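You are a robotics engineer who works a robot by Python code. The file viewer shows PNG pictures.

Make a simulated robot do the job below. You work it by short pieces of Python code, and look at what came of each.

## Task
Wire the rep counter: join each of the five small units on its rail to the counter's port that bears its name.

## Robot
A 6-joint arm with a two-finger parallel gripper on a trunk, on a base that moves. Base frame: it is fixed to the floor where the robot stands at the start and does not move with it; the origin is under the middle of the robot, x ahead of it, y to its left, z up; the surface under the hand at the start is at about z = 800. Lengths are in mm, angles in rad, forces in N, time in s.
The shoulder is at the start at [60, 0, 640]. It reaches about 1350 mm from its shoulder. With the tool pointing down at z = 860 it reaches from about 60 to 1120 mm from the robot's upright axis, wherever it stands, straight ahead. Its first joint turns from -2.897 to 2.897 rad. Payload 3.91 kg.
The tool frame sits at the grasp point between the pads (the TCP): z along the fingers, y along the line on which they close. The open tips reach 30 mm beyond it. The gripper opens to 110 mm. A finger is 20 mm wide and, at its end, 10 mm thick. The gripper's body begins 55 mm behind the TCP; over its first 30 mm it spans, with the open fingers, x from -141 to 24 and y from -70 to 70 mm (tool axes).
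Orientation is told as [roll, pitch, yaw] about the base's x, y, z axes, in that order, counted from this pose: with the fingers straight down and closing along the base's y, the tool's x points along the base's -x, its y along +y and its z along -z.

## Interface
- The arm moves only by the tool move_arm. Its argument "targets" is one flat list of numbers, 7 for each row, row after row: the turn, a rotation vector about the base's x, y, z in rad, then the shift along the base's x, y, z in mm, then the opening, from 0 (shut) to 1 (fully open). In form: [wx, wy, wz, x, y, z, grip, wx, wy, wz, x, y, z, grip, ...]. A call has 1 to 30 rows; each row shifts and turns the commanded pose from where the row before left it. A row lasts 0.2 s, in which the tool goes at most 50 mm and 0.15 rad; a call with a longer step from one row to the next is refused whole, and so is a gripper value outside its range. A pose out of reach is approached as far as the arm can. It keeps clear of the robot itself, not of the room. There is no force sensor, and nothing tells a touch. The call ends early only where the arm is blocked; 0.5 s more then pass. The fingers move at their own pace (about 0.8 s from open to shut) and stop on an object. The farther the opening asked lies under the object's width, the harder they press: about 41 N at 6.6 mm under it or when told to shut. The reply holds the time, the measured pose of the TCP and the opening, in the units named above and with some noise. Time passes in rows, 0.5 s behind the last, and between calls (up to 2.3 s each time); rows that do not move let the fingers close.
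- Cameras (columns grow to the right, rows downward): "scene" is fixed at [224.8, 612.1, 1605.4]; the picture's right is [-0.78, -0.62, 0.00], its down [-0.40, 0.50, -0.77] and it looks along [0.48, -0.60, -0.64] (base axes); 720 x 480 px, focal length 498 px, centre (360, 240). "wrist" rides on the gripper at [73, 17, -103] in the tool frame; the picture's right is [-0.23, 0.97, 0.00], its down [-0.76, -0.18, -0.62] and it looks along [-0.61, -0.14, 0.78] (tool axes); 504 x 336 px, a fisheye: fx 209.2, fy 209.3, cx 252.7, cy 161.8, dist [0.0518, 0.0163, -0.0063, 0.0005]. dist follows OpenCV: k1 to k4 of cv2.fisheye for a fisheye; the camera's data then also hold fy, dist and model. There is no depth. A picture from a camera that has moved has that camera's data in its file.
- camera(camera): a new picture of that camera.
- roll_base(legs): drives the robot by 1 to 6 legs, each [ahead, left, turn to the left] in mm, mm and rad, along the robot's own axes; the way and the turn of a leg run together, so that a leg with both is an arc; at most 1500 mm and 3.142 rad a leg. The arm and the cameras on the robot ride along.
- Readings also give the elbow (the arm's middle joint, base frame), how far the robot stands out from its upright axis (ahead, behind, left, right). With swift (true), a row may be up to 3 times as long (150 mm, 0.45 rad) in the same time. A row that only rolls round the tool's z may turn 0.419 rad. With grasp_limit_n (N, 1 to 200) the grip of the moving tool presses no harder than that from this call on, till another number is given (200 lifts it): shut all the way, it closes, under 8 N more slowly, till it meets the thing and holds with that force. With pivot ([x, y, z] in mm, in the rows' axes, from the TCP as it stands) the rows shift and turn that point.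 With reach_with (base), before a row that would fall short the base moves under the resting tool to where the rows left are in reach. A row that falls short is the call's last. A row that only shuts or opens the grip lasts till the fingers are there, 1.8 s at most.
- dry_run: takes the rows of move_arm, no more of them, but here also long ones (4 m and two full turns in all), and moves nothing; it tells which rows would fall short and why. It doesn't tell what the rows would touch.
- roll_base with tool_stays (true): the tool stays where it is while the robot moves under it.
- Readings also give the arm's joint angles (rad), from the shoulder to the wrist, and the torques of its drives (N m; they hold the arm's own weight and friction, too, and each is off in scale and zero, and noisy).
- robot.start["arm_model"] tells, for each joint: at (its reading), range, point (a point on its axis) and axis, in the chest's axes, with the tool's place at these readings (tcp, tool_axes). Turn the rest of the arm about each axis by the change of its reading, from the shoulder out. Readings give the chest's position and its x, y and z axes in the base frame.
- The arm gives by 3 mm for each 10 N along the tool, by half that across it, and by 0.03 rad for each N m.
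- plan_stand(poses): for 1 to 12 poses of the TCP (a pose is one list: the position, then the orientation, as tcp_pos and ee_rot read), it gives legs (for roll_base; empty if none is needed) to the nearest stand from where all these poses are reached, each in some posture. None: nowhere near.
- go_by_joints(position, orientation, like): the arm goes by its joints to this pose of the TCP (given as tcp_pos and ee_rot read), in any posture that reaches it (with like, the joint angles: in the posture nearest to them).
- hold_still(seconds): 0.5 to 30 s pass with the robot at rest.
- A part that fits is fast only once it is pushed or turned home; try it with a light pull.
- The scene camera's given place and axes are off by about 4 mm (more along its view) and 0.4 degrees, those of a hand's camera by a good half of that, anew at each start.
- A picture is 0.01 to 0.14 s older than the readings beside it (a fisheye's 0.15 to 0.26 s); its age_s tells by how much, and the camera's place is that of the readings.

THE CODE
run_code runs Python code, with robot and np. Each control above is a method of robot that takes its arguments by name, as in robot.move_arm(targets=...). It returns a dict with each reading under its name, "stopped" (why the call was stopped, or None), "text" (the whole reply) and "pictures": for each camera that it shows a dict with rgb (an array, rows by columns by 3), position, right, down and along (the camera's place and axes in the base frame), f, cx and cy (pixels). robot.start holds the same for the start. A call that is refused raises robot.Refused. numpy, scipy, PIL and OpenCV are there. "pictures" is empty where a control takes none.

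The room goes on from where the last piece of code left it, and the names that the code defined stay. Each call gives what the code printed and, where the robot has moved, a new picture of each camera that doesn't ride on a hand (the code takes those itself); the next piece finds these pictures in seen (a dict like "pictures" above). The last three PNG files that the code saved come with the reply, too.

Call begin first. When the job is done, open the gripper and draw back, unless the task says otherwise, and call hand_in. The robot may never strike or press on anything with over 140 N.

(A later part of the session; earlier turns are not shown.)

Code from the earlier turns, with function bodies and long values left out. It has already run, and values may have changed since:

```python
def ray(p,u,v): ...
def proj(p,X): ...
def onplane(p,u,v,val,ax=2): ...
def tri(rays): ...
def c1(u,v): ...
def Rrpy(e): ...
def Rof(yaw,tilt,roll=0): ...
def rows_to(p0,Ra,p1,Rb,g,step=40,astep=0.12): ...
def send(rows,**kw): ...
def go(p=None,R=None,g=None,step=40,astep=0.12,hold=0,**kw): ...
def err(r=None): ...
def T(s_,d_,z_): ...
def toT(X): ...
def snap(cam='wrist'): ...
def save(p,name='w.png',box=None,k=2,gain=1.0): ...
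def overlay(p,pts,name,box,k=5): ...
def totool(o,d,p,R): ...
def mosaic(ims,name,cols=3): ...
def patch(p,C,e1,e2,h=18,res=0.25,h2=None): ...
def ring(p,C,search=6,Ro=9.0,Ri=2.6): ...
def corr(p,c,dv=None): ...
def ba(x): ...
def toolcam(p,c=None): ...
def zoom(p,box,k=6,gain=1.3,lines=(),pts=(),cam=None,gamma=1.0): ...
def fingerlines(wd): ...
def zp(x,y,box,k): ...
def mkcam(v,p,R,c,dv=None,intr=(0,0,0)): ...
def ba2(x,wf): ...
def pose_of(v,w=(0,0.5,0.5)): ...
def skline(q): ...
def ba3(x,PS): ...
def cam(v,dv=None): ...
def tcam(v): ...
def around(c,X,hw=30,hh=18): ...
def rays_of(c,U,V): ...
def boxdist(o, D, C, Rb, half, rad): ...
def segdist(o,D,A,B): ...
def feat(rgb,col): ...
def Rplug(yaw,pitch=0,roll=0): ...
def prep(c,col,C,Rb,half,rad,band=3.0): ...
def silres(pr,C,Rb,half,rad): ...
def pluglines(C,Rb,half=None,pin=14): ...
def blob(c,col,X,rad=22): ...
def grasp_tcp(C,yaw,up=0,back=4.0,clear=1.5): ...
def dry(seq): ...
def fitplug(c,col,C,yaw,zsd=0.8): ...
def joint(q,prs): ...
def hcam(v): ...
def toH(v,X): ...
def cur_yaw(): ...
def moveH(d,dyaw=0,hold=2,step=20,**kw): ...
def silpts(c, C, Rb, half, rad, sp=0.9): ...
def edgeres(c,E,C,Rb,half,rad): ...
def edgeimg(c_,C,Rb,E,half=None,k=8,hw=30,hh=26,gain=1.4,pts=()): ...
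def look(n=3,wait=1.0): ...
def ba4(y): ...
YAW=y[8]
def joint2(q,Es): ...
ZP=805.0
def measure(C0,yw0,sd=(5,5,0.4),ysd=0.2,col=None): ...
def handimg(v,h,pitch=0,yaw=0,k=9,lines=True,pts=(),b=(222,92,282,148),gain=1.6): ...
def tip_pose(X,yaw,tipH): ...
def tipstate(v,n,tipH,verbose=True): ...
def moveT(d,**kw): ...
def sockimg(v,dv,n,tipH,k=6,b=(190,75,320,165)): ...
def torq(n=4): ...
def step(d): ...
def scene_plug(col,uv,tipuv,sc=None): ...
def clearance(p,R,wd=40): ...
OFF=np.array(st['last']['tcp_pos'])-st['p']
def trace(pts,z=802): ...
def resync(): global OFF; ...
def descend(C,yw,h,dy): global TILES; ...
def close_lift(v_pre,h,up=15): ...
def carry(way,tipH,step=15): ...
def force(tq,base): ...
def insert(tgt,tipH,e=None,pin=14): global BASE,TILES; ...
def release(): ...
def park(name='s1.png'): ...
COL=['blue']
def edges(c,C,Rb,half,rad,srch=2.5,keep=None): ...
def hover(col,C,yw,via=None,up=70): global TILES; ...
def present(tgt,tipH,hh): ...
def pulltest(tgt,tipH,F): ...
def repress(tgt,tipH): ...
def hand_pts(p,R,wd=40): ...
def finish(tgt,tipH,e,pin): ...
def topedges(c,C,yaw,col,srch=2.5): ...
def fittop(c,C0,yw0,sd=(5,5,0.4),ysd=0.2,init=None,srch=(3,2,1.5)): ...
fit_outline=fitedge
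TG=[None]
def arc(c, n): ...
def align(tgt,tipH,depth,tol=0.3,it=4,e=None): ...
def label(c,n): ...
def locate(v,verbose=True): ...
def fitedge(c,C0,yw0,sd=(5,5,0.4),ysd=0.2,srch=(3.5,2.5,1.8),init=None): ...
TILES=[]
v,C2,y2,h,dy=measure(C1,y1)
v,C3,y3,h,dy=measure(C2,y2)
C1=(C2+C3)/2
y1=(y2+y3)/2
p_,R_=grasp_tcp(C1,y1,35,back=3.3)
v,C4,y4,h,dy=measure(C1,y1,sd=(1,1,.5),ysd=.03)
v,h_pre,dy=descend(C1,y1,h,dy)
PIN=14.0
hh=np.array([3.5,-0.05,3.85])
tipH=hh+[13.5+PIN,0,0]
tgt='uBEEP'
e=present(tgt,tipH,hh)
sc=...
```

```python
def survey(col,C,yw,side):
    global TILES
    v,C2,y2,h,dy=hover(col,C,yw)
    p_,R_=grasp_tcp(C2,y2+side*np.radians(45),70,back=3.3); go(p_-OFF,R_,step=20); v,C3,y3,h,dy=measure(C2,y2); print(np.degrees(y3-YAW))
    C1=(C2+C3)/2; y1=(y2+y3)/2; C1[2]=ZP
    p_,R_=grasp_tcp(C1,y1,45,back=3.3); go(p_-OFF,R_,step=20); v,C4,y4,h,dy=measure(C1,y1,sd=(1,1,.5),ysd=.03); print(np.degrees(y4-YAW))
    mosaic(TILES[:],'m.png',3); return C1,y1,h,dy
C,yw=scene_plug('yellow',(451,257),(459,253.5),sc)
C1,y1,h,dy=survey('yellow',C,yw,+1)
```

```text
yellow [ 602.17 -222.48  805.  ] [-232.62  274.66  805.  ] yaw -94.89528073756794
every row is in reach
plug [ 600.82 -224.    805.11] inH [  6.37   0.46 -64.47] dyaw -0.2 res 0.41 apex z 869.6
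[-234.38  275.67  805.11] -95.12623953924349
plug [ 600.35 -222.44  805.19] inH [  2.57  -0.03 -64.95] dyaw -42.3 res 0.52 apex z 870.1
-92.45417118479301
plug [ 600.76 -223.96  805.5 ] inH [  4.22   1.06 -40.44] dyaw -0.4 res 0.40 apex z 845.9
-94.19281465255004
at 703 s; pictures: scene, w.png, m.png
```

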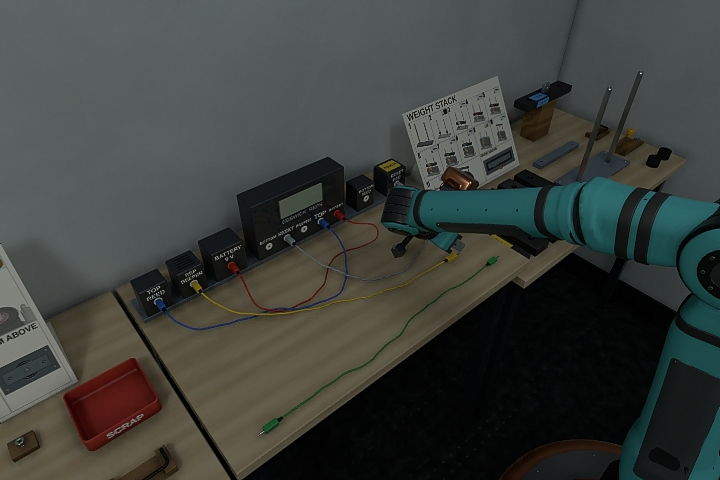

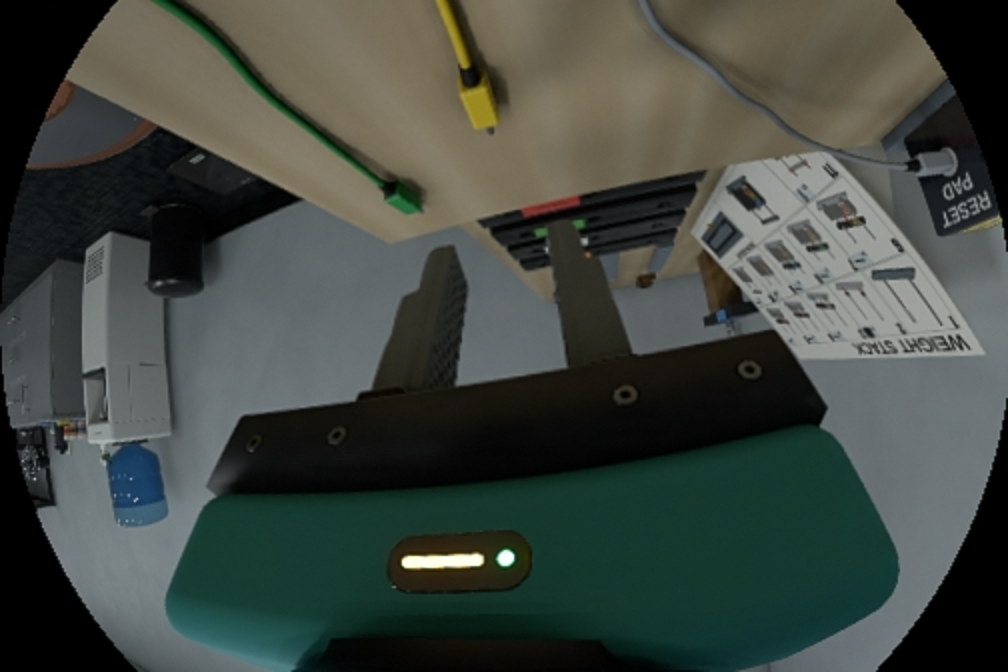

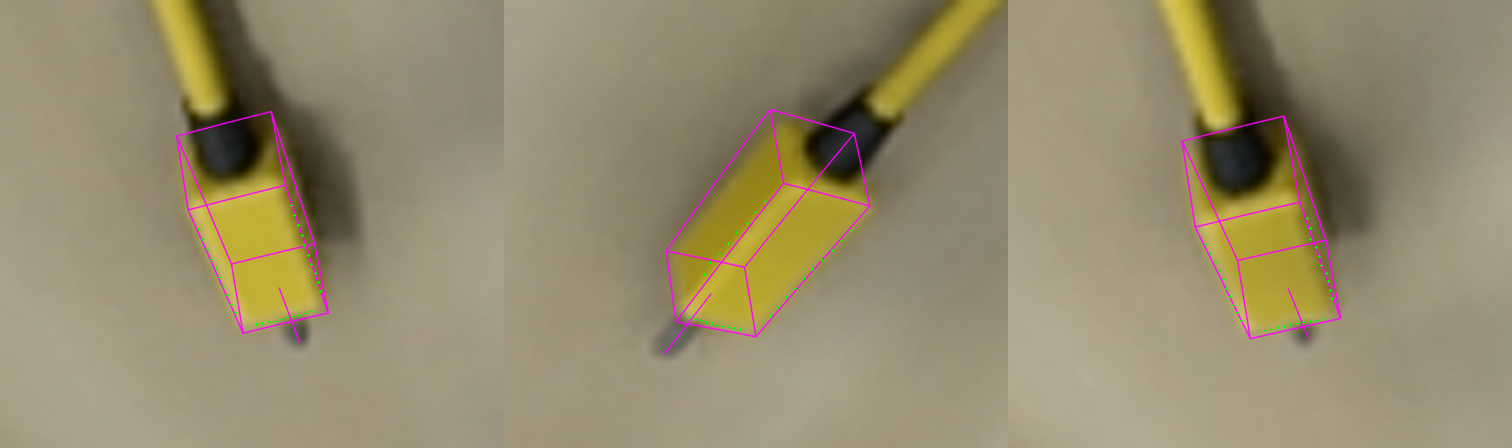

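```python
C1=C1+Rplug(y1)[:,0]*0.7
TILES=[]; v,h_pre,dy=descend(C1,y1,h,dy); mosaic(TILES,'m.png',3)
v_cl,v_up=close_lift(v,h_pre,up=30)
```

```text
plug [ 600.85 -223.89  805.07] inH [ 4.69  0.59 -1.14] dyaw 0.3 res 0.29 apex z 806.2
plug [ 601.02 -224.15  805.29] inH [ 2.52 -0.51  3.48] dyaw 0.2 res 0.20 apex z 801.8
t 712 pos [ 606.4 -208.2  858.9] err [-6.85  0.57  1.27] rot err(mrad) [ 0.17  6.56 -1.99] grip 10.6
at 712 s; pictures: scene, m.png, m2.png
```

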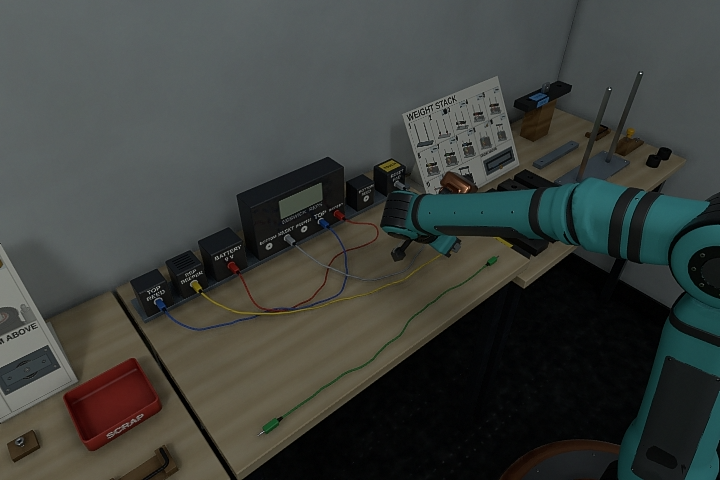

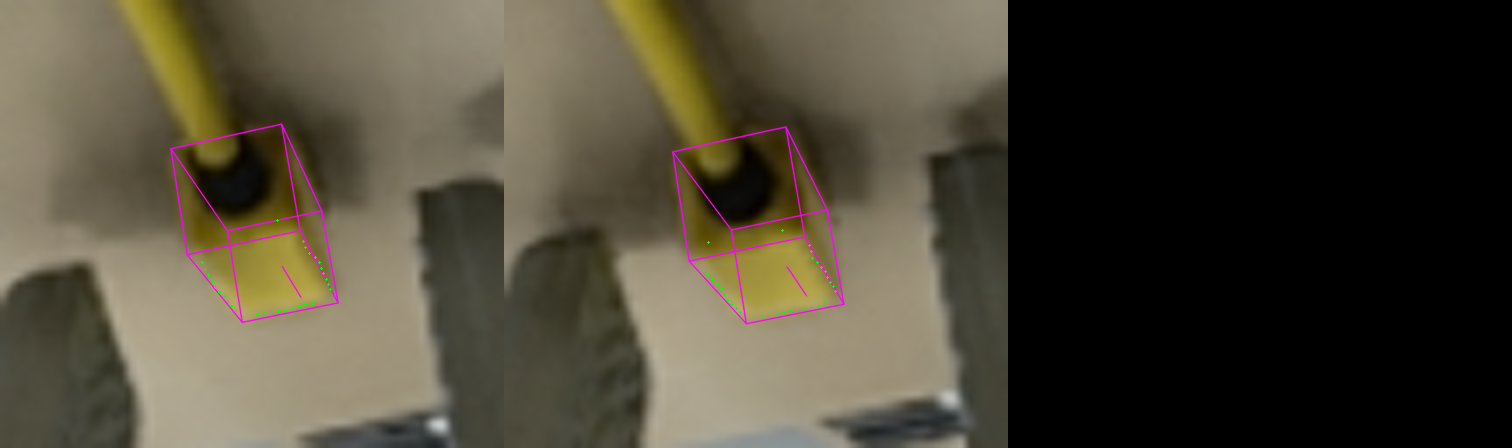

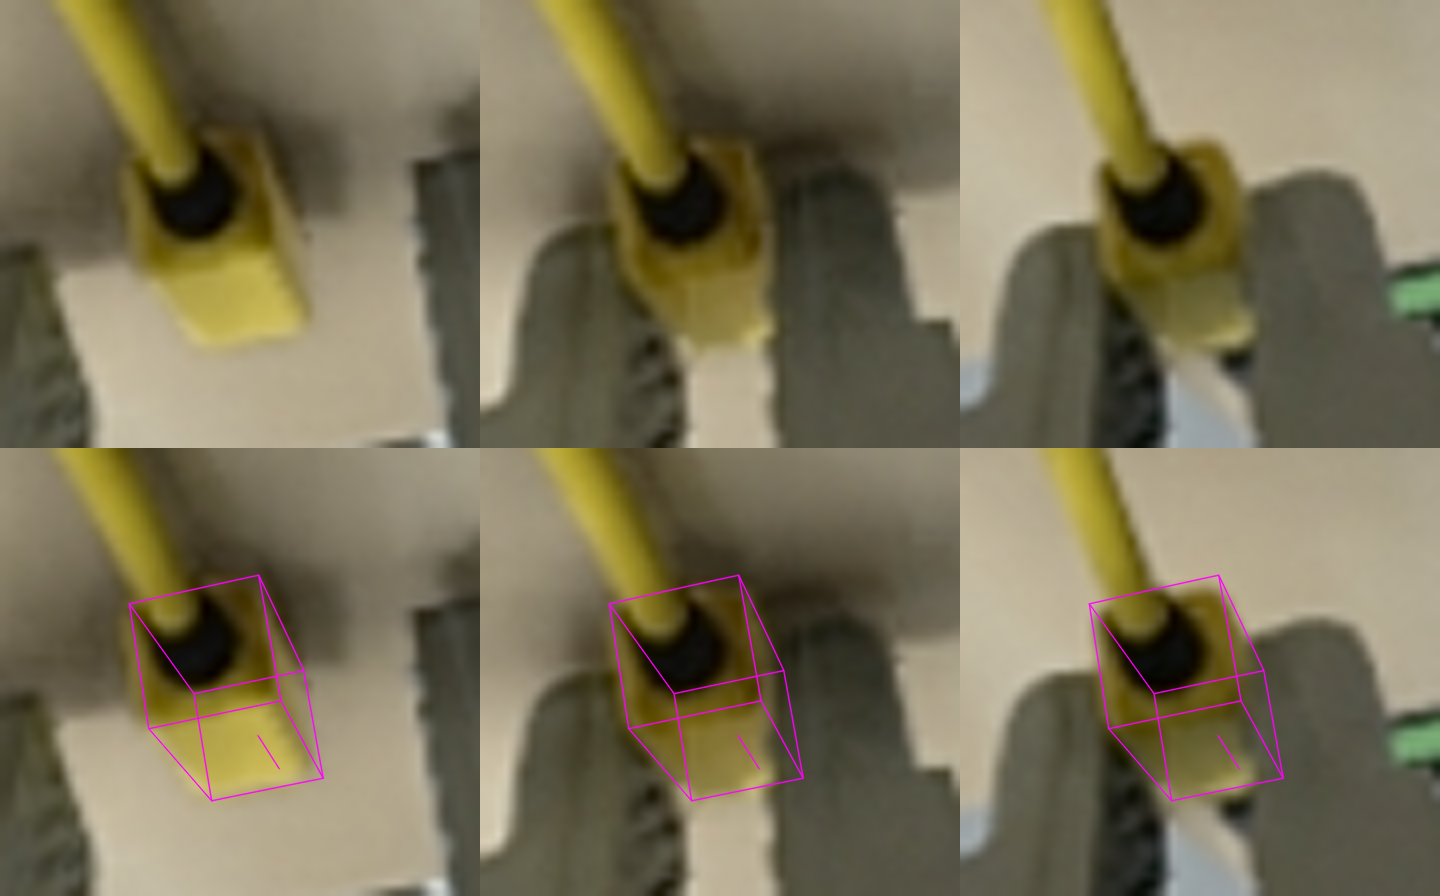

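```python
PIN=14.0; hh=np.array([3.0,-0.05,3.75]); tipH=hh+[13.5+PIN,0,0]; tgt='cBEEP'
carry([(-190,280,865,-70),(-110,260,890,-40),(-30,180,890,-12),(0,95,872,0),(0,68,850,0)],tipH)
TG[0]=tgt; e=present(tgt,tipH,hh)
```

```text
t 723 pos [855.  -36.5 868.3] err [-6.82  0.72  1.61] rot err(mrad) [-2.6  -2.12 -1.72] grip 10.6
  marks [('LuBAT', 0.03), ('cBOT', 0.06), ('LcBOT', 0.02), ('LcRES', 0.07), ('LcBAT', 0.02), ('uBOT', 0.01), ('LuBOT', 0.05)] arc 0 dv [ 0.19 -0.47  0.4  -0.13 -0.56 -1.02]
  tip (in,left,up) [-19.85  -0.27   0.37] axis yaw,pitch mrad -2 3 grip 10.6
at 723 s; pictures: scene, w.png, m.png
```

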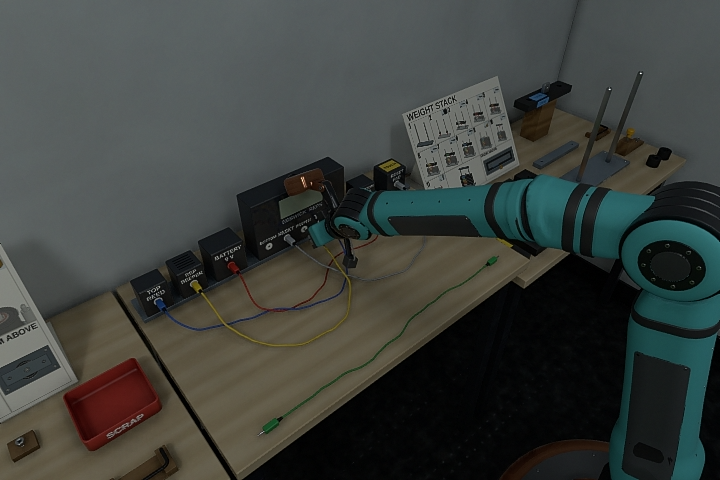

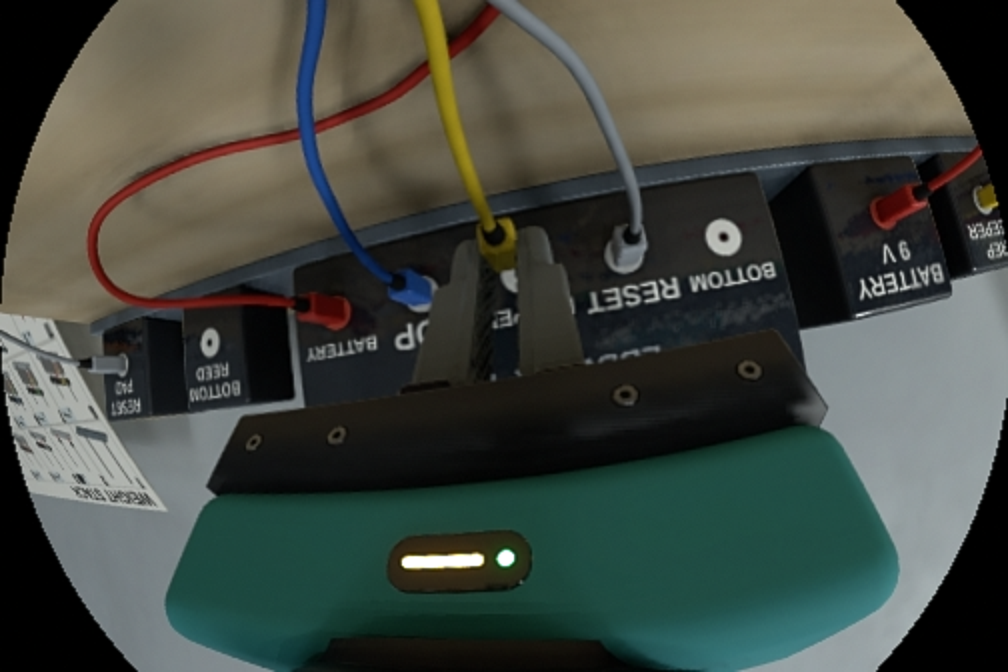

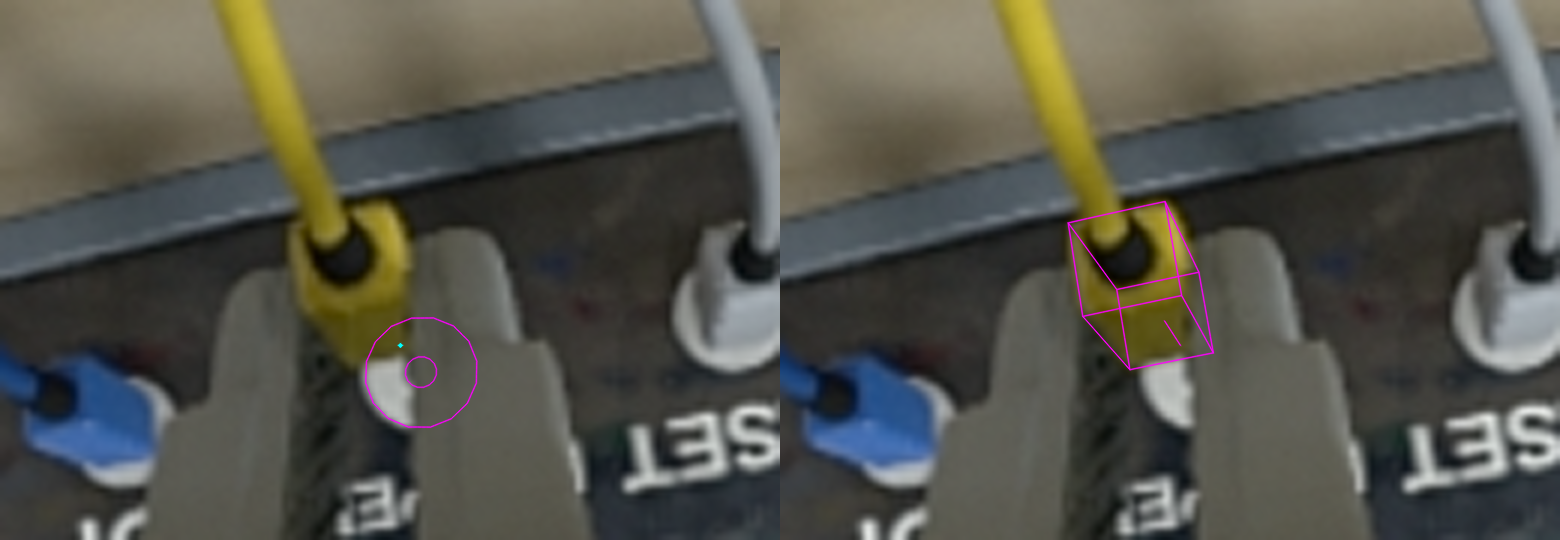

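```python
if finish(tgt,tipH,e,14): sc=park()
```

```text
marks [('LuBAT', 0.04), ('cBOT', 0.04), ('LcBOT', 0.09), ('LcRES', 0.07), ('LcBAT', 0.03), ('uBOT', 0.01), ('LuBOT', 0.03)] arc 0 dv [-0.05  0.38  0.34  0.17 -0.34 -0.88]
  tip (in,left,up) [-2.69 -0.32 -0.43] axis yaw,pitch mrad -1 2 grip 10.6
  depth/left/up [-0.14 -0.63 -0.55] F 0.4 grip 10.6
  depth/left/up [ 2.08 -0.1  -0.31] F -2.0 grip 10.6
  depth/left/up [ 3.19 -0.09 -0.32] F -1.2 grip 10.6
  depth/left/up [ 4.89 -0.07 -0.31] F 2.3 grip 10.6
  depth/left/up [ 7.6  -0.07 -0.28] F 3.6 grip 10.6
  depth/left/up [ 8.76 -0.1  -0.3 ] F 6.1 grip 10.6
  depth/left/up [10.06 -0.09 -0.29] F 10.3 grip 10.6
  depth/left/up [14.05 -0.09 -0.29] F 7.0 grip 10.6
  depth/left/up [14.19 -0.08 -0.3 ] F 13.3 grip 10.6
  depth/left/up [14.18 -0.08 -0.39] F 24.5 grip 10.6
  depth/left/up [14.2  -0.08 -0.42] F 33.9 grip 10.6
seated True
  unloaded F -10.1
  pulled: depth [14.12 -0.07 -0.27] F 1.0
at 769 s; pictures: scene, m.png, s1.png
```

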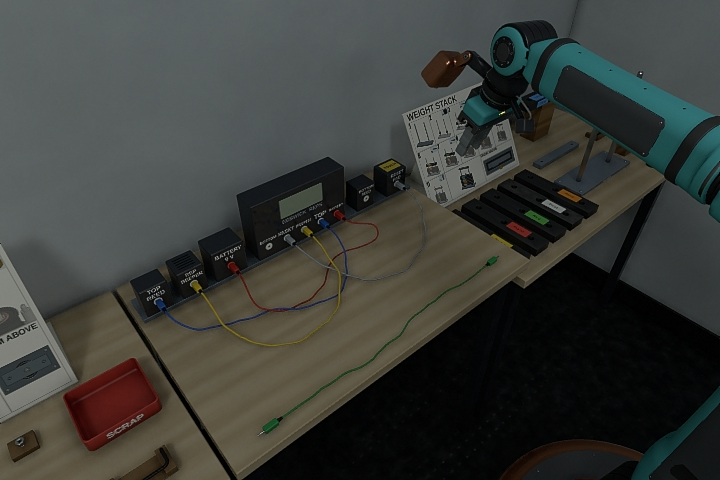

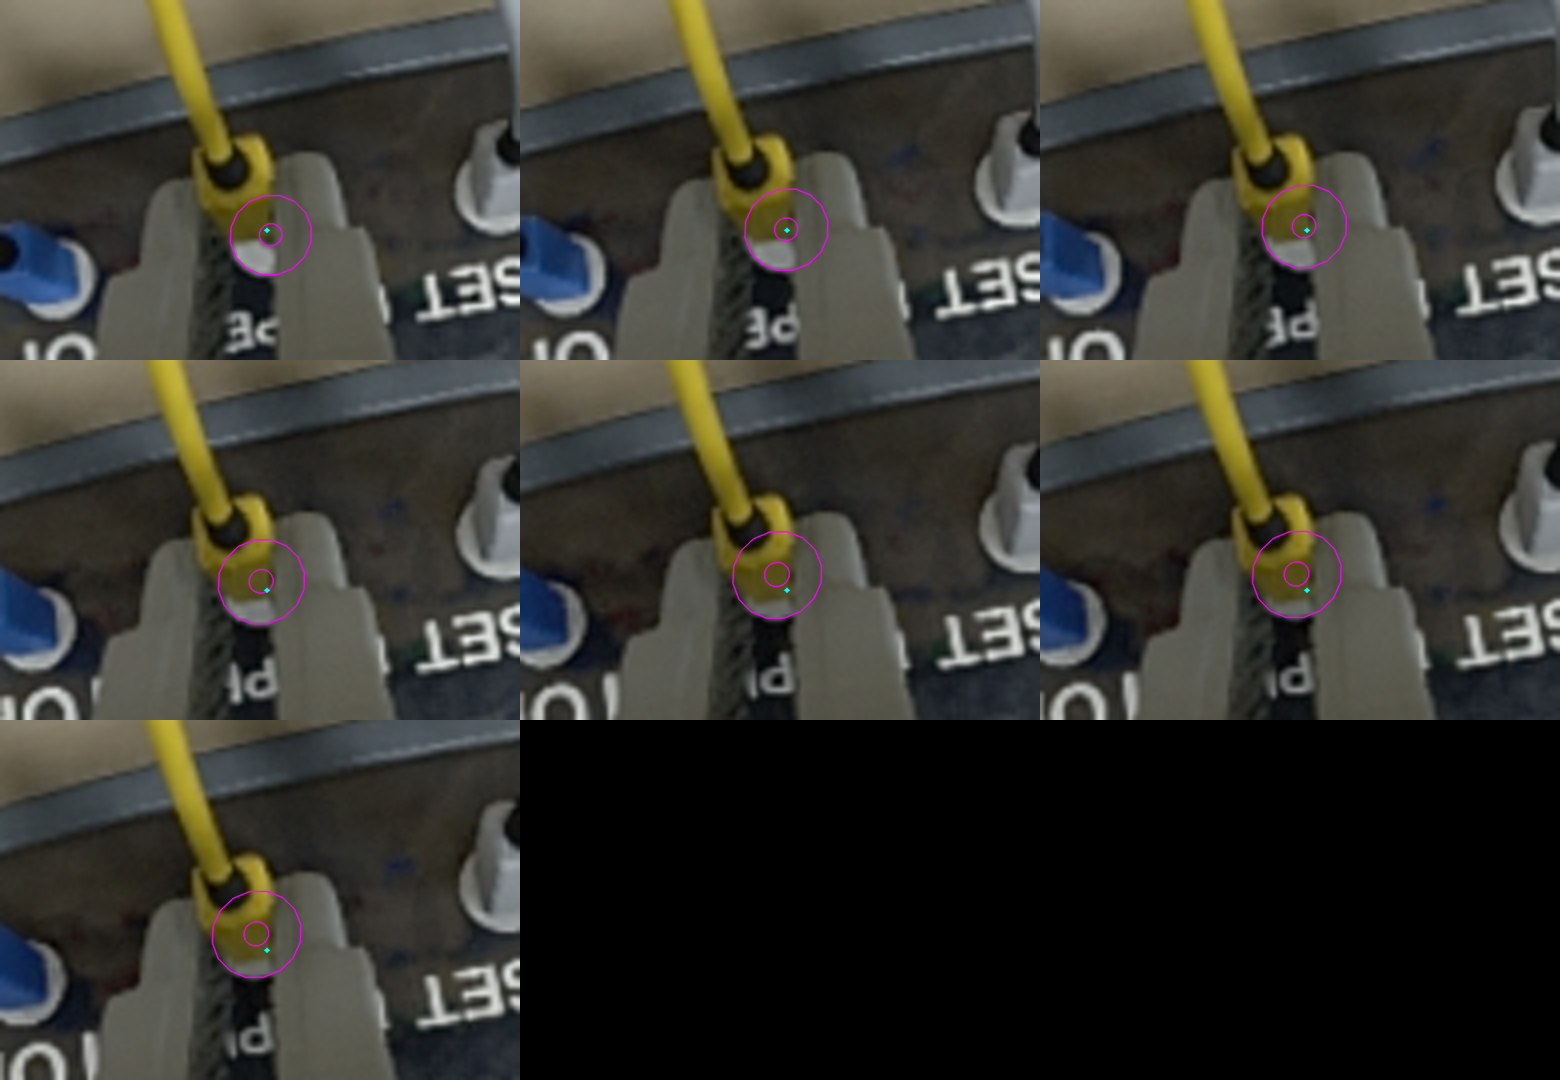

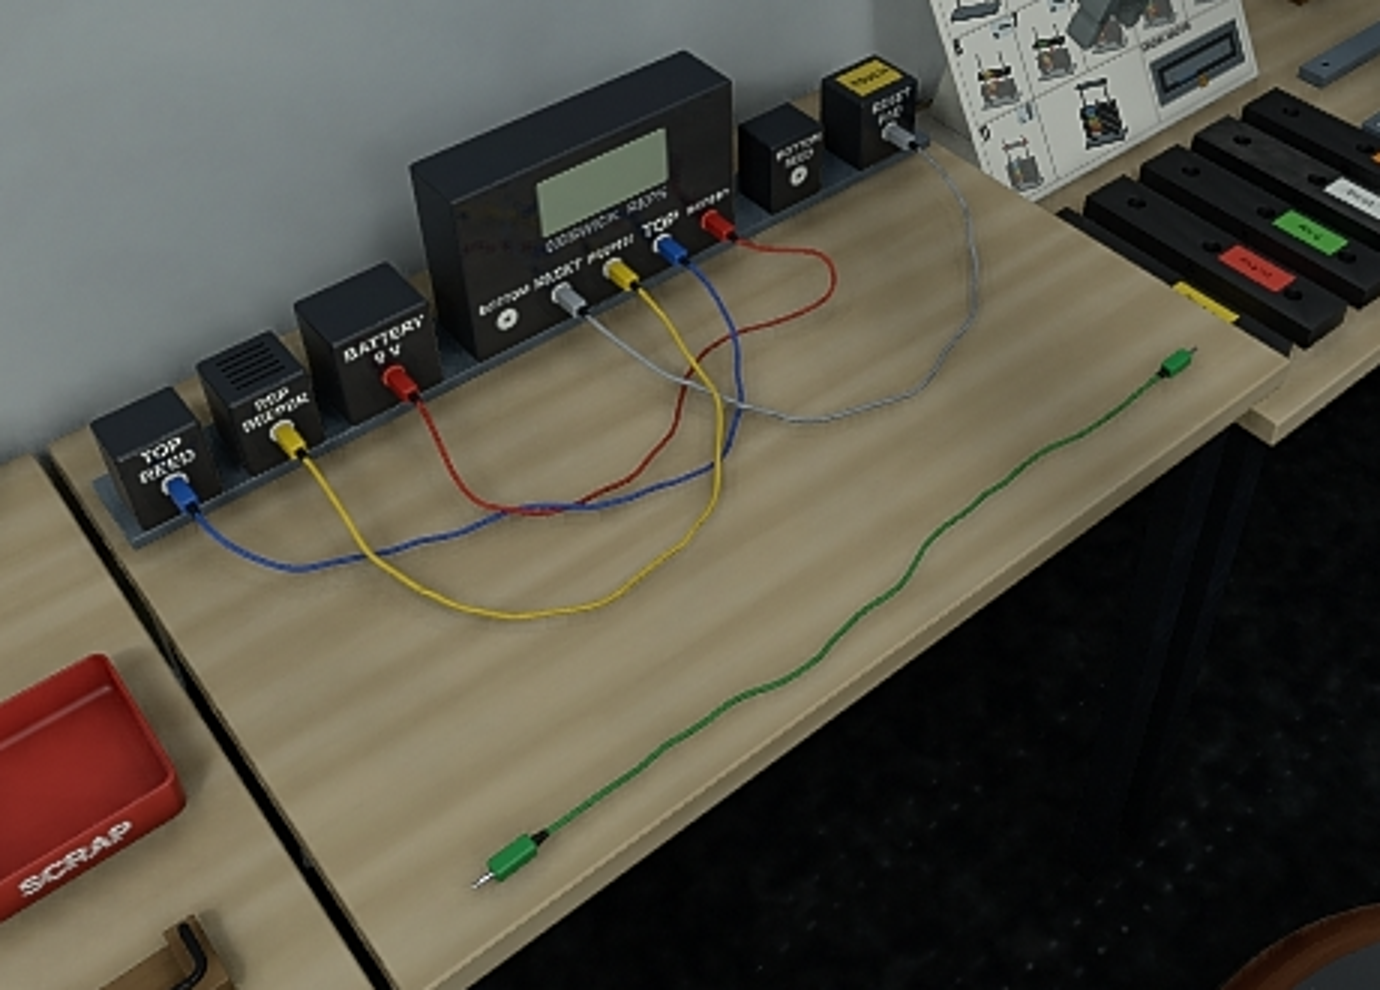

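```python
def pulltest(tgt,tipH,F):
    for i in range(5):
        moveT([-F/4.5,0,0],step=2.5); robot.hold_still(seconds=0.5); F=force(torq(2),BASE); print('  unloaded F %.1f'%F)
        if F<4: break
    moveT([-(F+4)/3.5,0,0],step=2.5); v=look(2); e,dv,ang=tipstate(v,tgt,tipH,False); F=force(torq(2),BASE); print('  pulled: depth',e,'F %.1f'%F)
    moveT([-F/3.5,0,0]); robot.hold_still(seconds=0.5); return e
TG[0]=None
C,yw=scene_plug('green',(492,260.5),(499,256.3),sc)
C1,y1,h,dy=survey('green',C,yw,+1)
```

```text
green [ 520.49 -272.58  805.  ] [-298.12  344.6   805.  ] yaw -91.46155501235864
every row is in reach
plug [ 519.26 -273.    805.11] inH [  2.44   0.07 -64.28] dyaw 3.6 res 0.42 apex z 869.4
[-298.77  345.71  805.11] -87.84662984542877
plug [ 518.19 -272.04  805.22] inH [  0.82  -0.94 -64.91] dyaw -44.0 res 0.61 apex z 870.1
-86.83803835436842
plug [ 519.64 -272.62  805.11] inH [  2.67  -0.1  -40.32] dyaw -0.0 res 0.30 apex z 845.4
-87.37129519096096
at 781 s; pictures: scene, w.png, m.png
```

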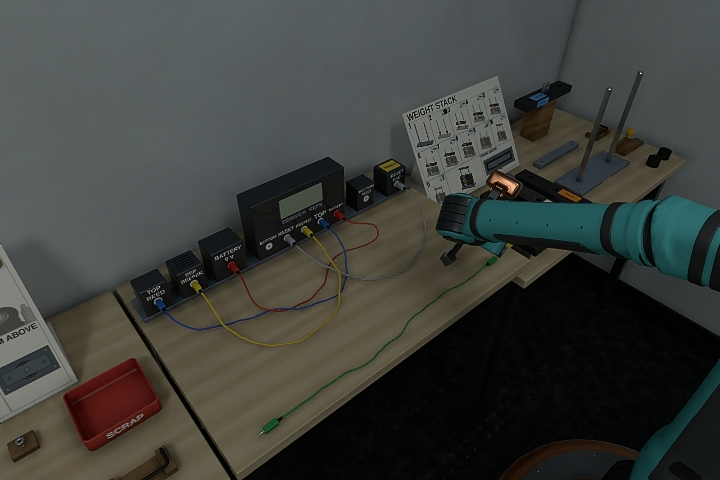

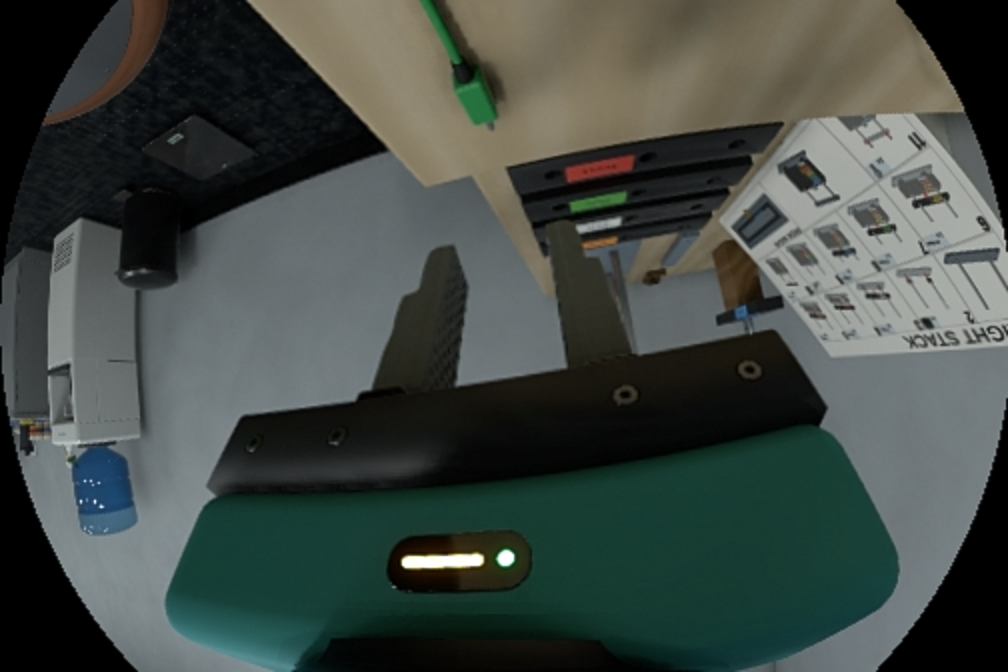

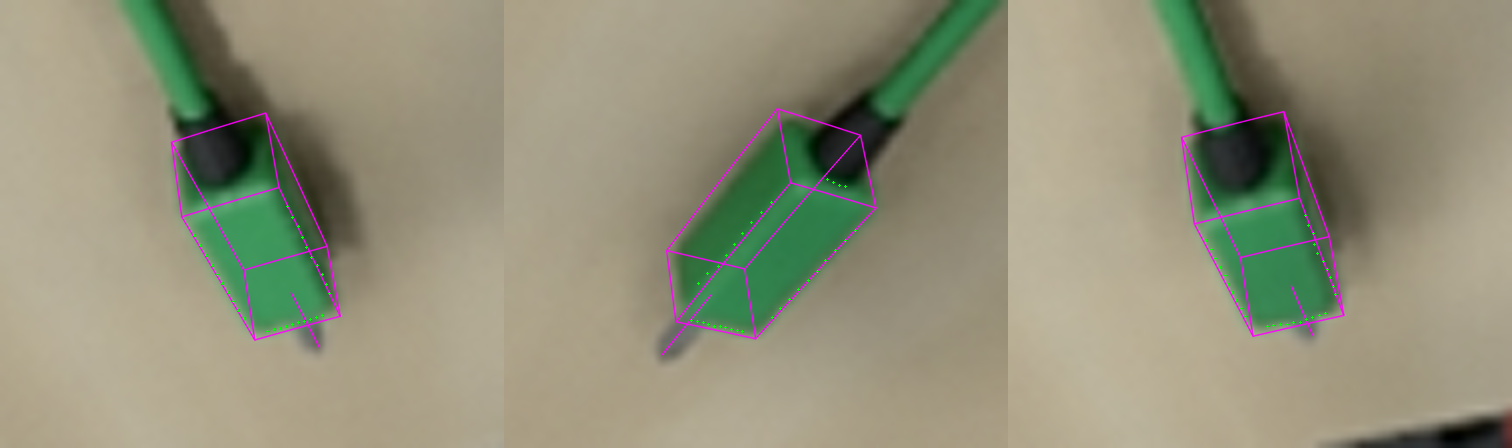

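```python
TILES=[]; v,h_pre,dy=descend(C1,y1,h,dy); mosaic(TILES,'m.png',3)
v_cl,v_up=close_lift(v,h_pre,up=30)
```

```text
plug [ 518.96 -272.72  805.53] inH [ 2.84  1.08 -1.16] dyaw -0.2 res 0.31 apex z 806.7
plug [ 520.   -272.42  804.79] inH [ 3.07 -0.27  4.11] dyaw -0.5 res 0.41 apex z 800.7
t 790 pos [ 524.8 -256.3  859.3] err [-5.29 -1.63  1.74] rot err(mrad) [3.02 3.83 3.08] grip 10.7
at 790 s; pictures: scene, m.png, m2.png
```

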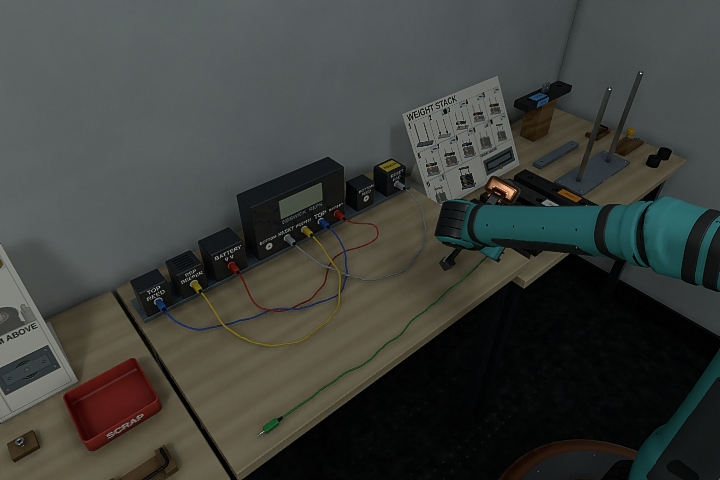

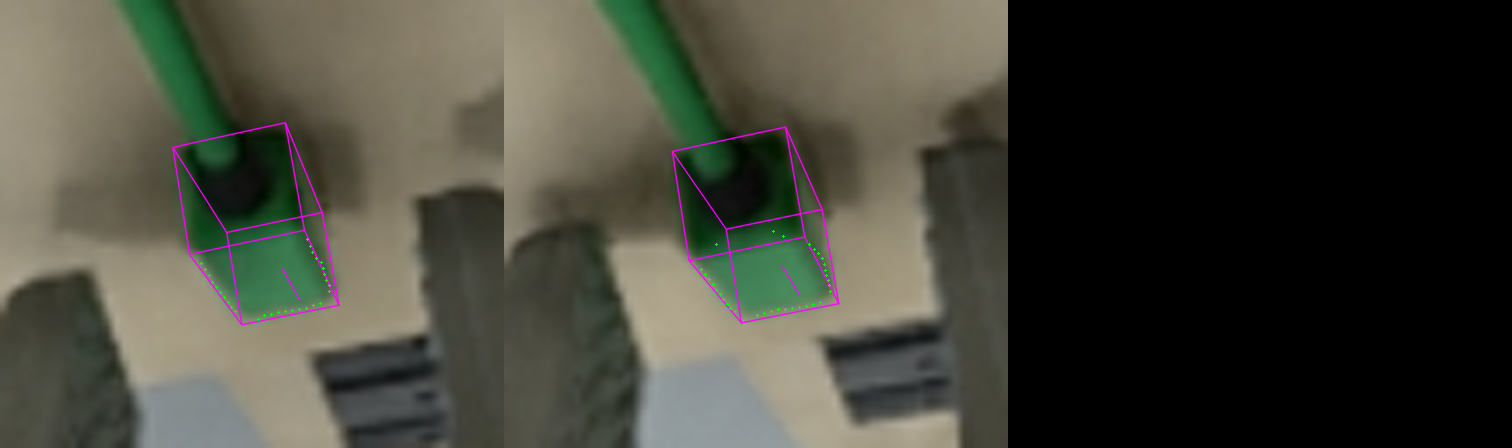

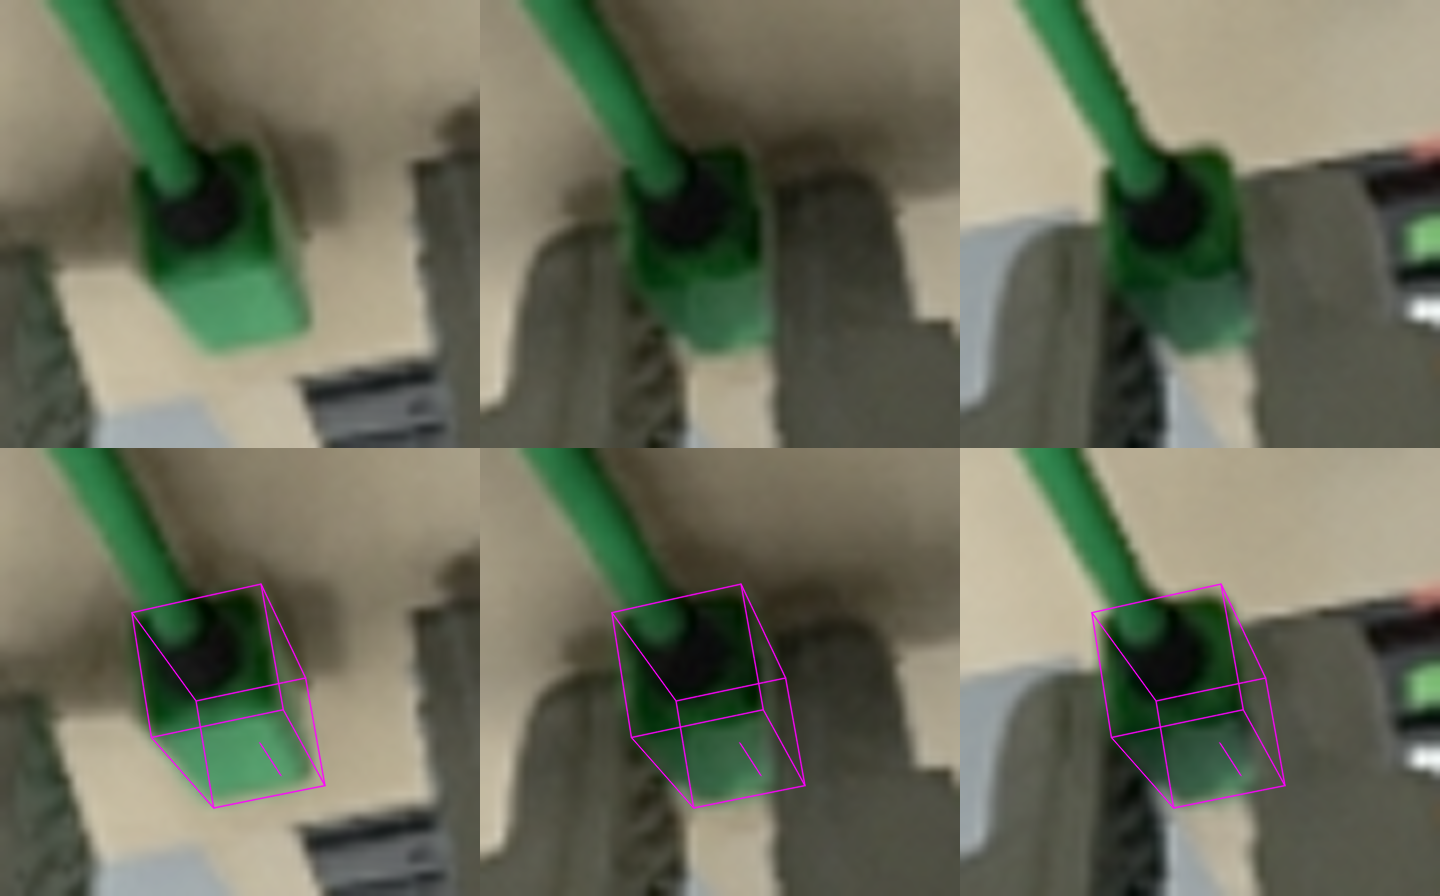

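```python
PIN=14.0; hh=np.array([3.3,-0.05,4.0]); tipH=hh+[13.5+PIN,0,0]; tgt='uBOT'
carry([(-305,295,870,-65),(-280,215,900,-35),(-220,125,890,-10),(-201,80,865,0),(-200,66,850,0)],tipH)
TG[0]=tgt; e=present(tgt,tipH,hh)
```

```text
t 800 pos [ 815.  -233.5  869.4] err [-6.14 -1.1   3.89] rot err(mrad) [-0.21  2.49 -1.3 ] grip 10.9
  marks [('LcRES', 0.01), ('LcBEEP', 0.02), ('LcTOP', 0.05), ('LcBAT', 0.01), ('LuRES', 0.02)] arc 0 dv [-0.33  0.26 -0.49 -0.51  0.41 -0.24]
  tip (in,left,up) [-19.52  -0.64   0.93] axis yaw,pitch mrad -2 -4 grip 10.9
at 800 s; pictures: scene, w.png, m.png
```

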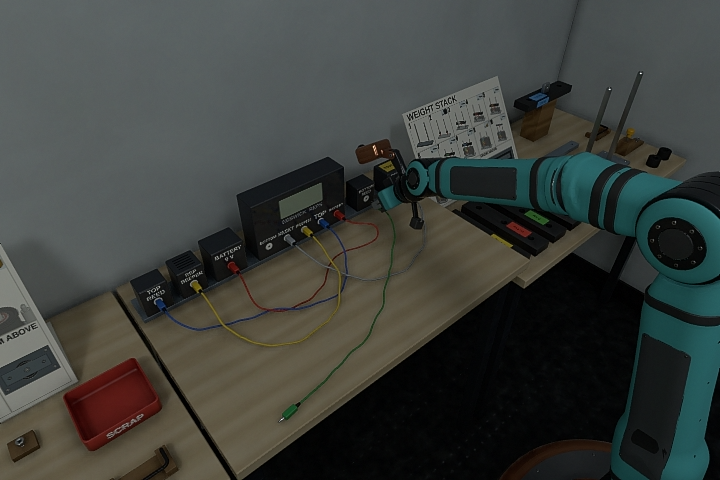

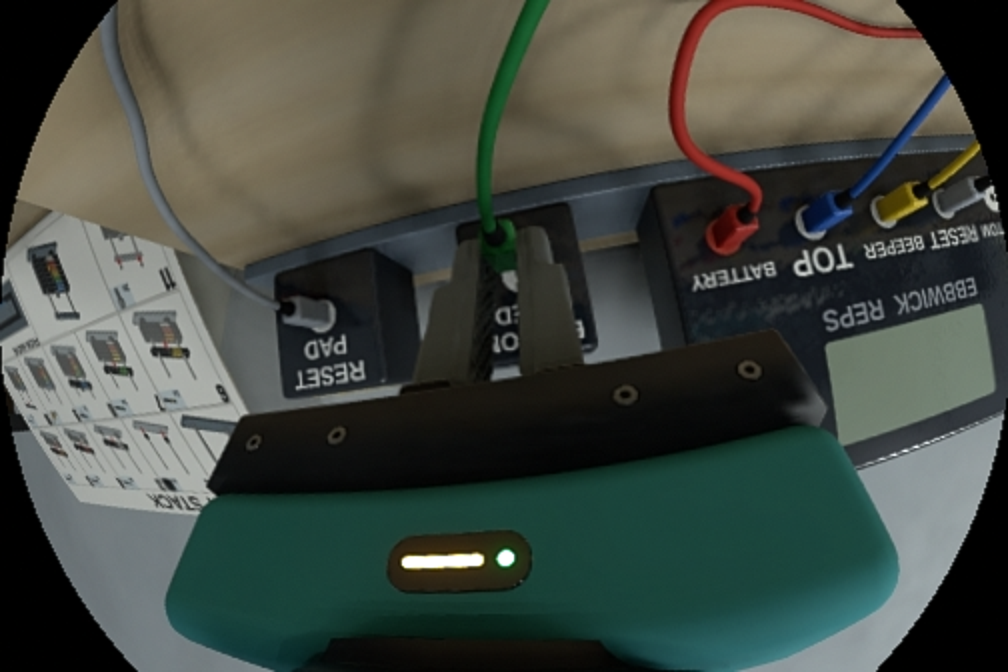

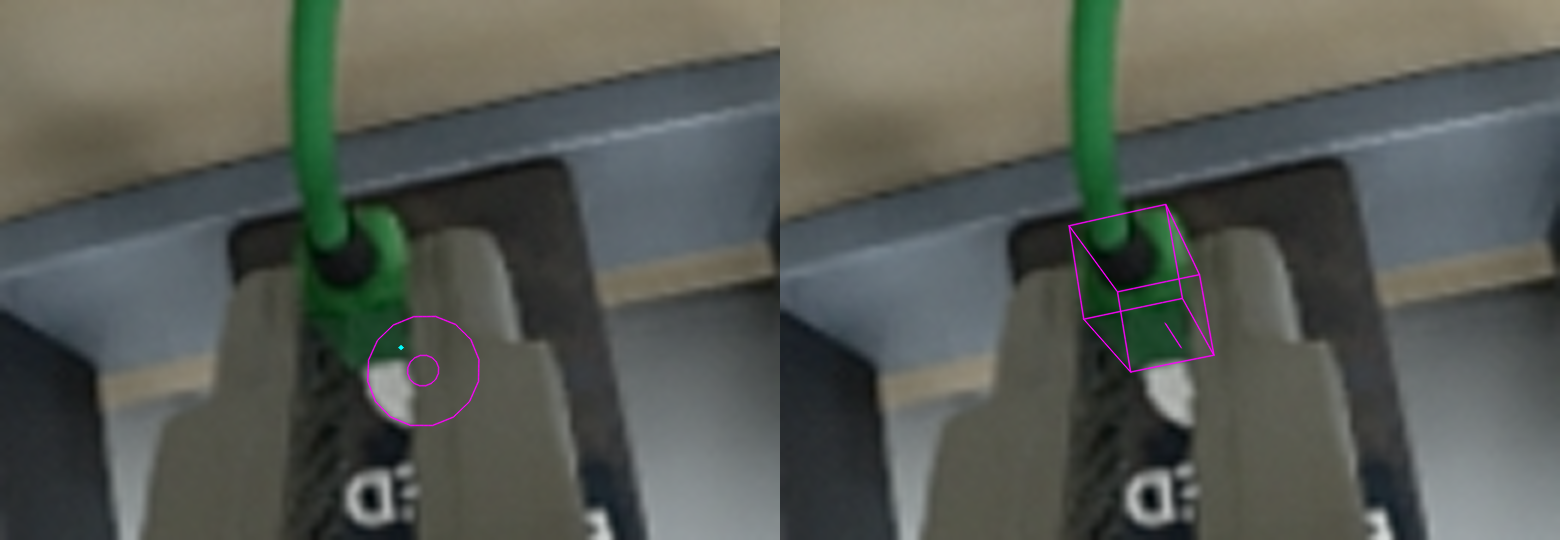

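```python
if finish(tgt,tipH,e,14): sc=park()
```

```text
marks [('LcBEEP', 0.03), ('LcTOP', 0.05), ('LcBAT', 0.03), ('LuRES', 0.03)] arc 0 dv [-0.62 -0.27  0.44 -0.09 -0.15 -0.72]
  tip (in,left,up) [-3.11 -0.38 -0.84] axis yaw,pitch mrad -2 -3 grip 10.9
  marks [('LcBEEP', 0.03), ('LcTOP', 0.05), ('LcBAT', 0.02), ('LuRES', 0.03)] arc 0 dv [-0.64 -0.25  0.45 -0.09 -0.16 -0.71]
  tip (in,left,up) [-3.12 -0.42 -0.82] axis yaw,pitch mrad -2 -3 grip 10.9
  marks [('LcBEEP', 0.03), ('LcTOP', 0.05), ('LcBAT', 0.03), ('LuRES', 0.03)] arc 0 dv [-0.49 -0.89  0.07  0.07 -0.04 -0.93]
  tip (in,left,up) [-4.26 -0.37  0.61] axis yaw,pitch mrad -2 -4 grip 10.9
  marks [('LcBEEP', 0.04), ('LcTOP', 0.09), ('LcBAT', 0.05), ('LuRES', 0.02)] arc 0 dv [-0.2  -0.06 -0.19  0.52  0.01 -0.68]
  tip (in,left,up) [-3.35  0.44 -0.  ] axis yaw,pitch mrad -2 -3 grip 10.9
  depth/left/up [-0.89  0.09  0.38] F -0.3 grip 10.9
  depth/left/up [ 1.48 -0.06 -0.2 ] F 1.5 grip 10.9
  depth/left/up [ 3.08 -0.03 -0.24] F 4.2 grip 10.9
  depth/left/up [ 5.18 -0.05 -0.22] F 4.3 grip 10.9
  depth/left/up [ 7.16 -0.06 -0.23] F 6.4 grip 10.9
  depth/left/up [ 8.58 -0.16 -0.2 ] F 11.5 grip 10.9
  depth/left/up [11.31 -0.16 -0.23] F 10.5 grip 10.9
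  depth/left/up [13.24 -0.1  -0.24] F 10.8 grip 10.9
  depth/left/up [13.42 -0.13 -0.26] F 17.3 grip 10.9
  depth/left/up [13.46 -0.11 -0.26] F 26.4 grip 10.9
seated True
  unloaded F 6.0
  unloaded F -0.6
  pulled: depth [13.44 -0.09 -0.14] F -5.3
at 849 s; pictures: scene, m.png, s1.png
```

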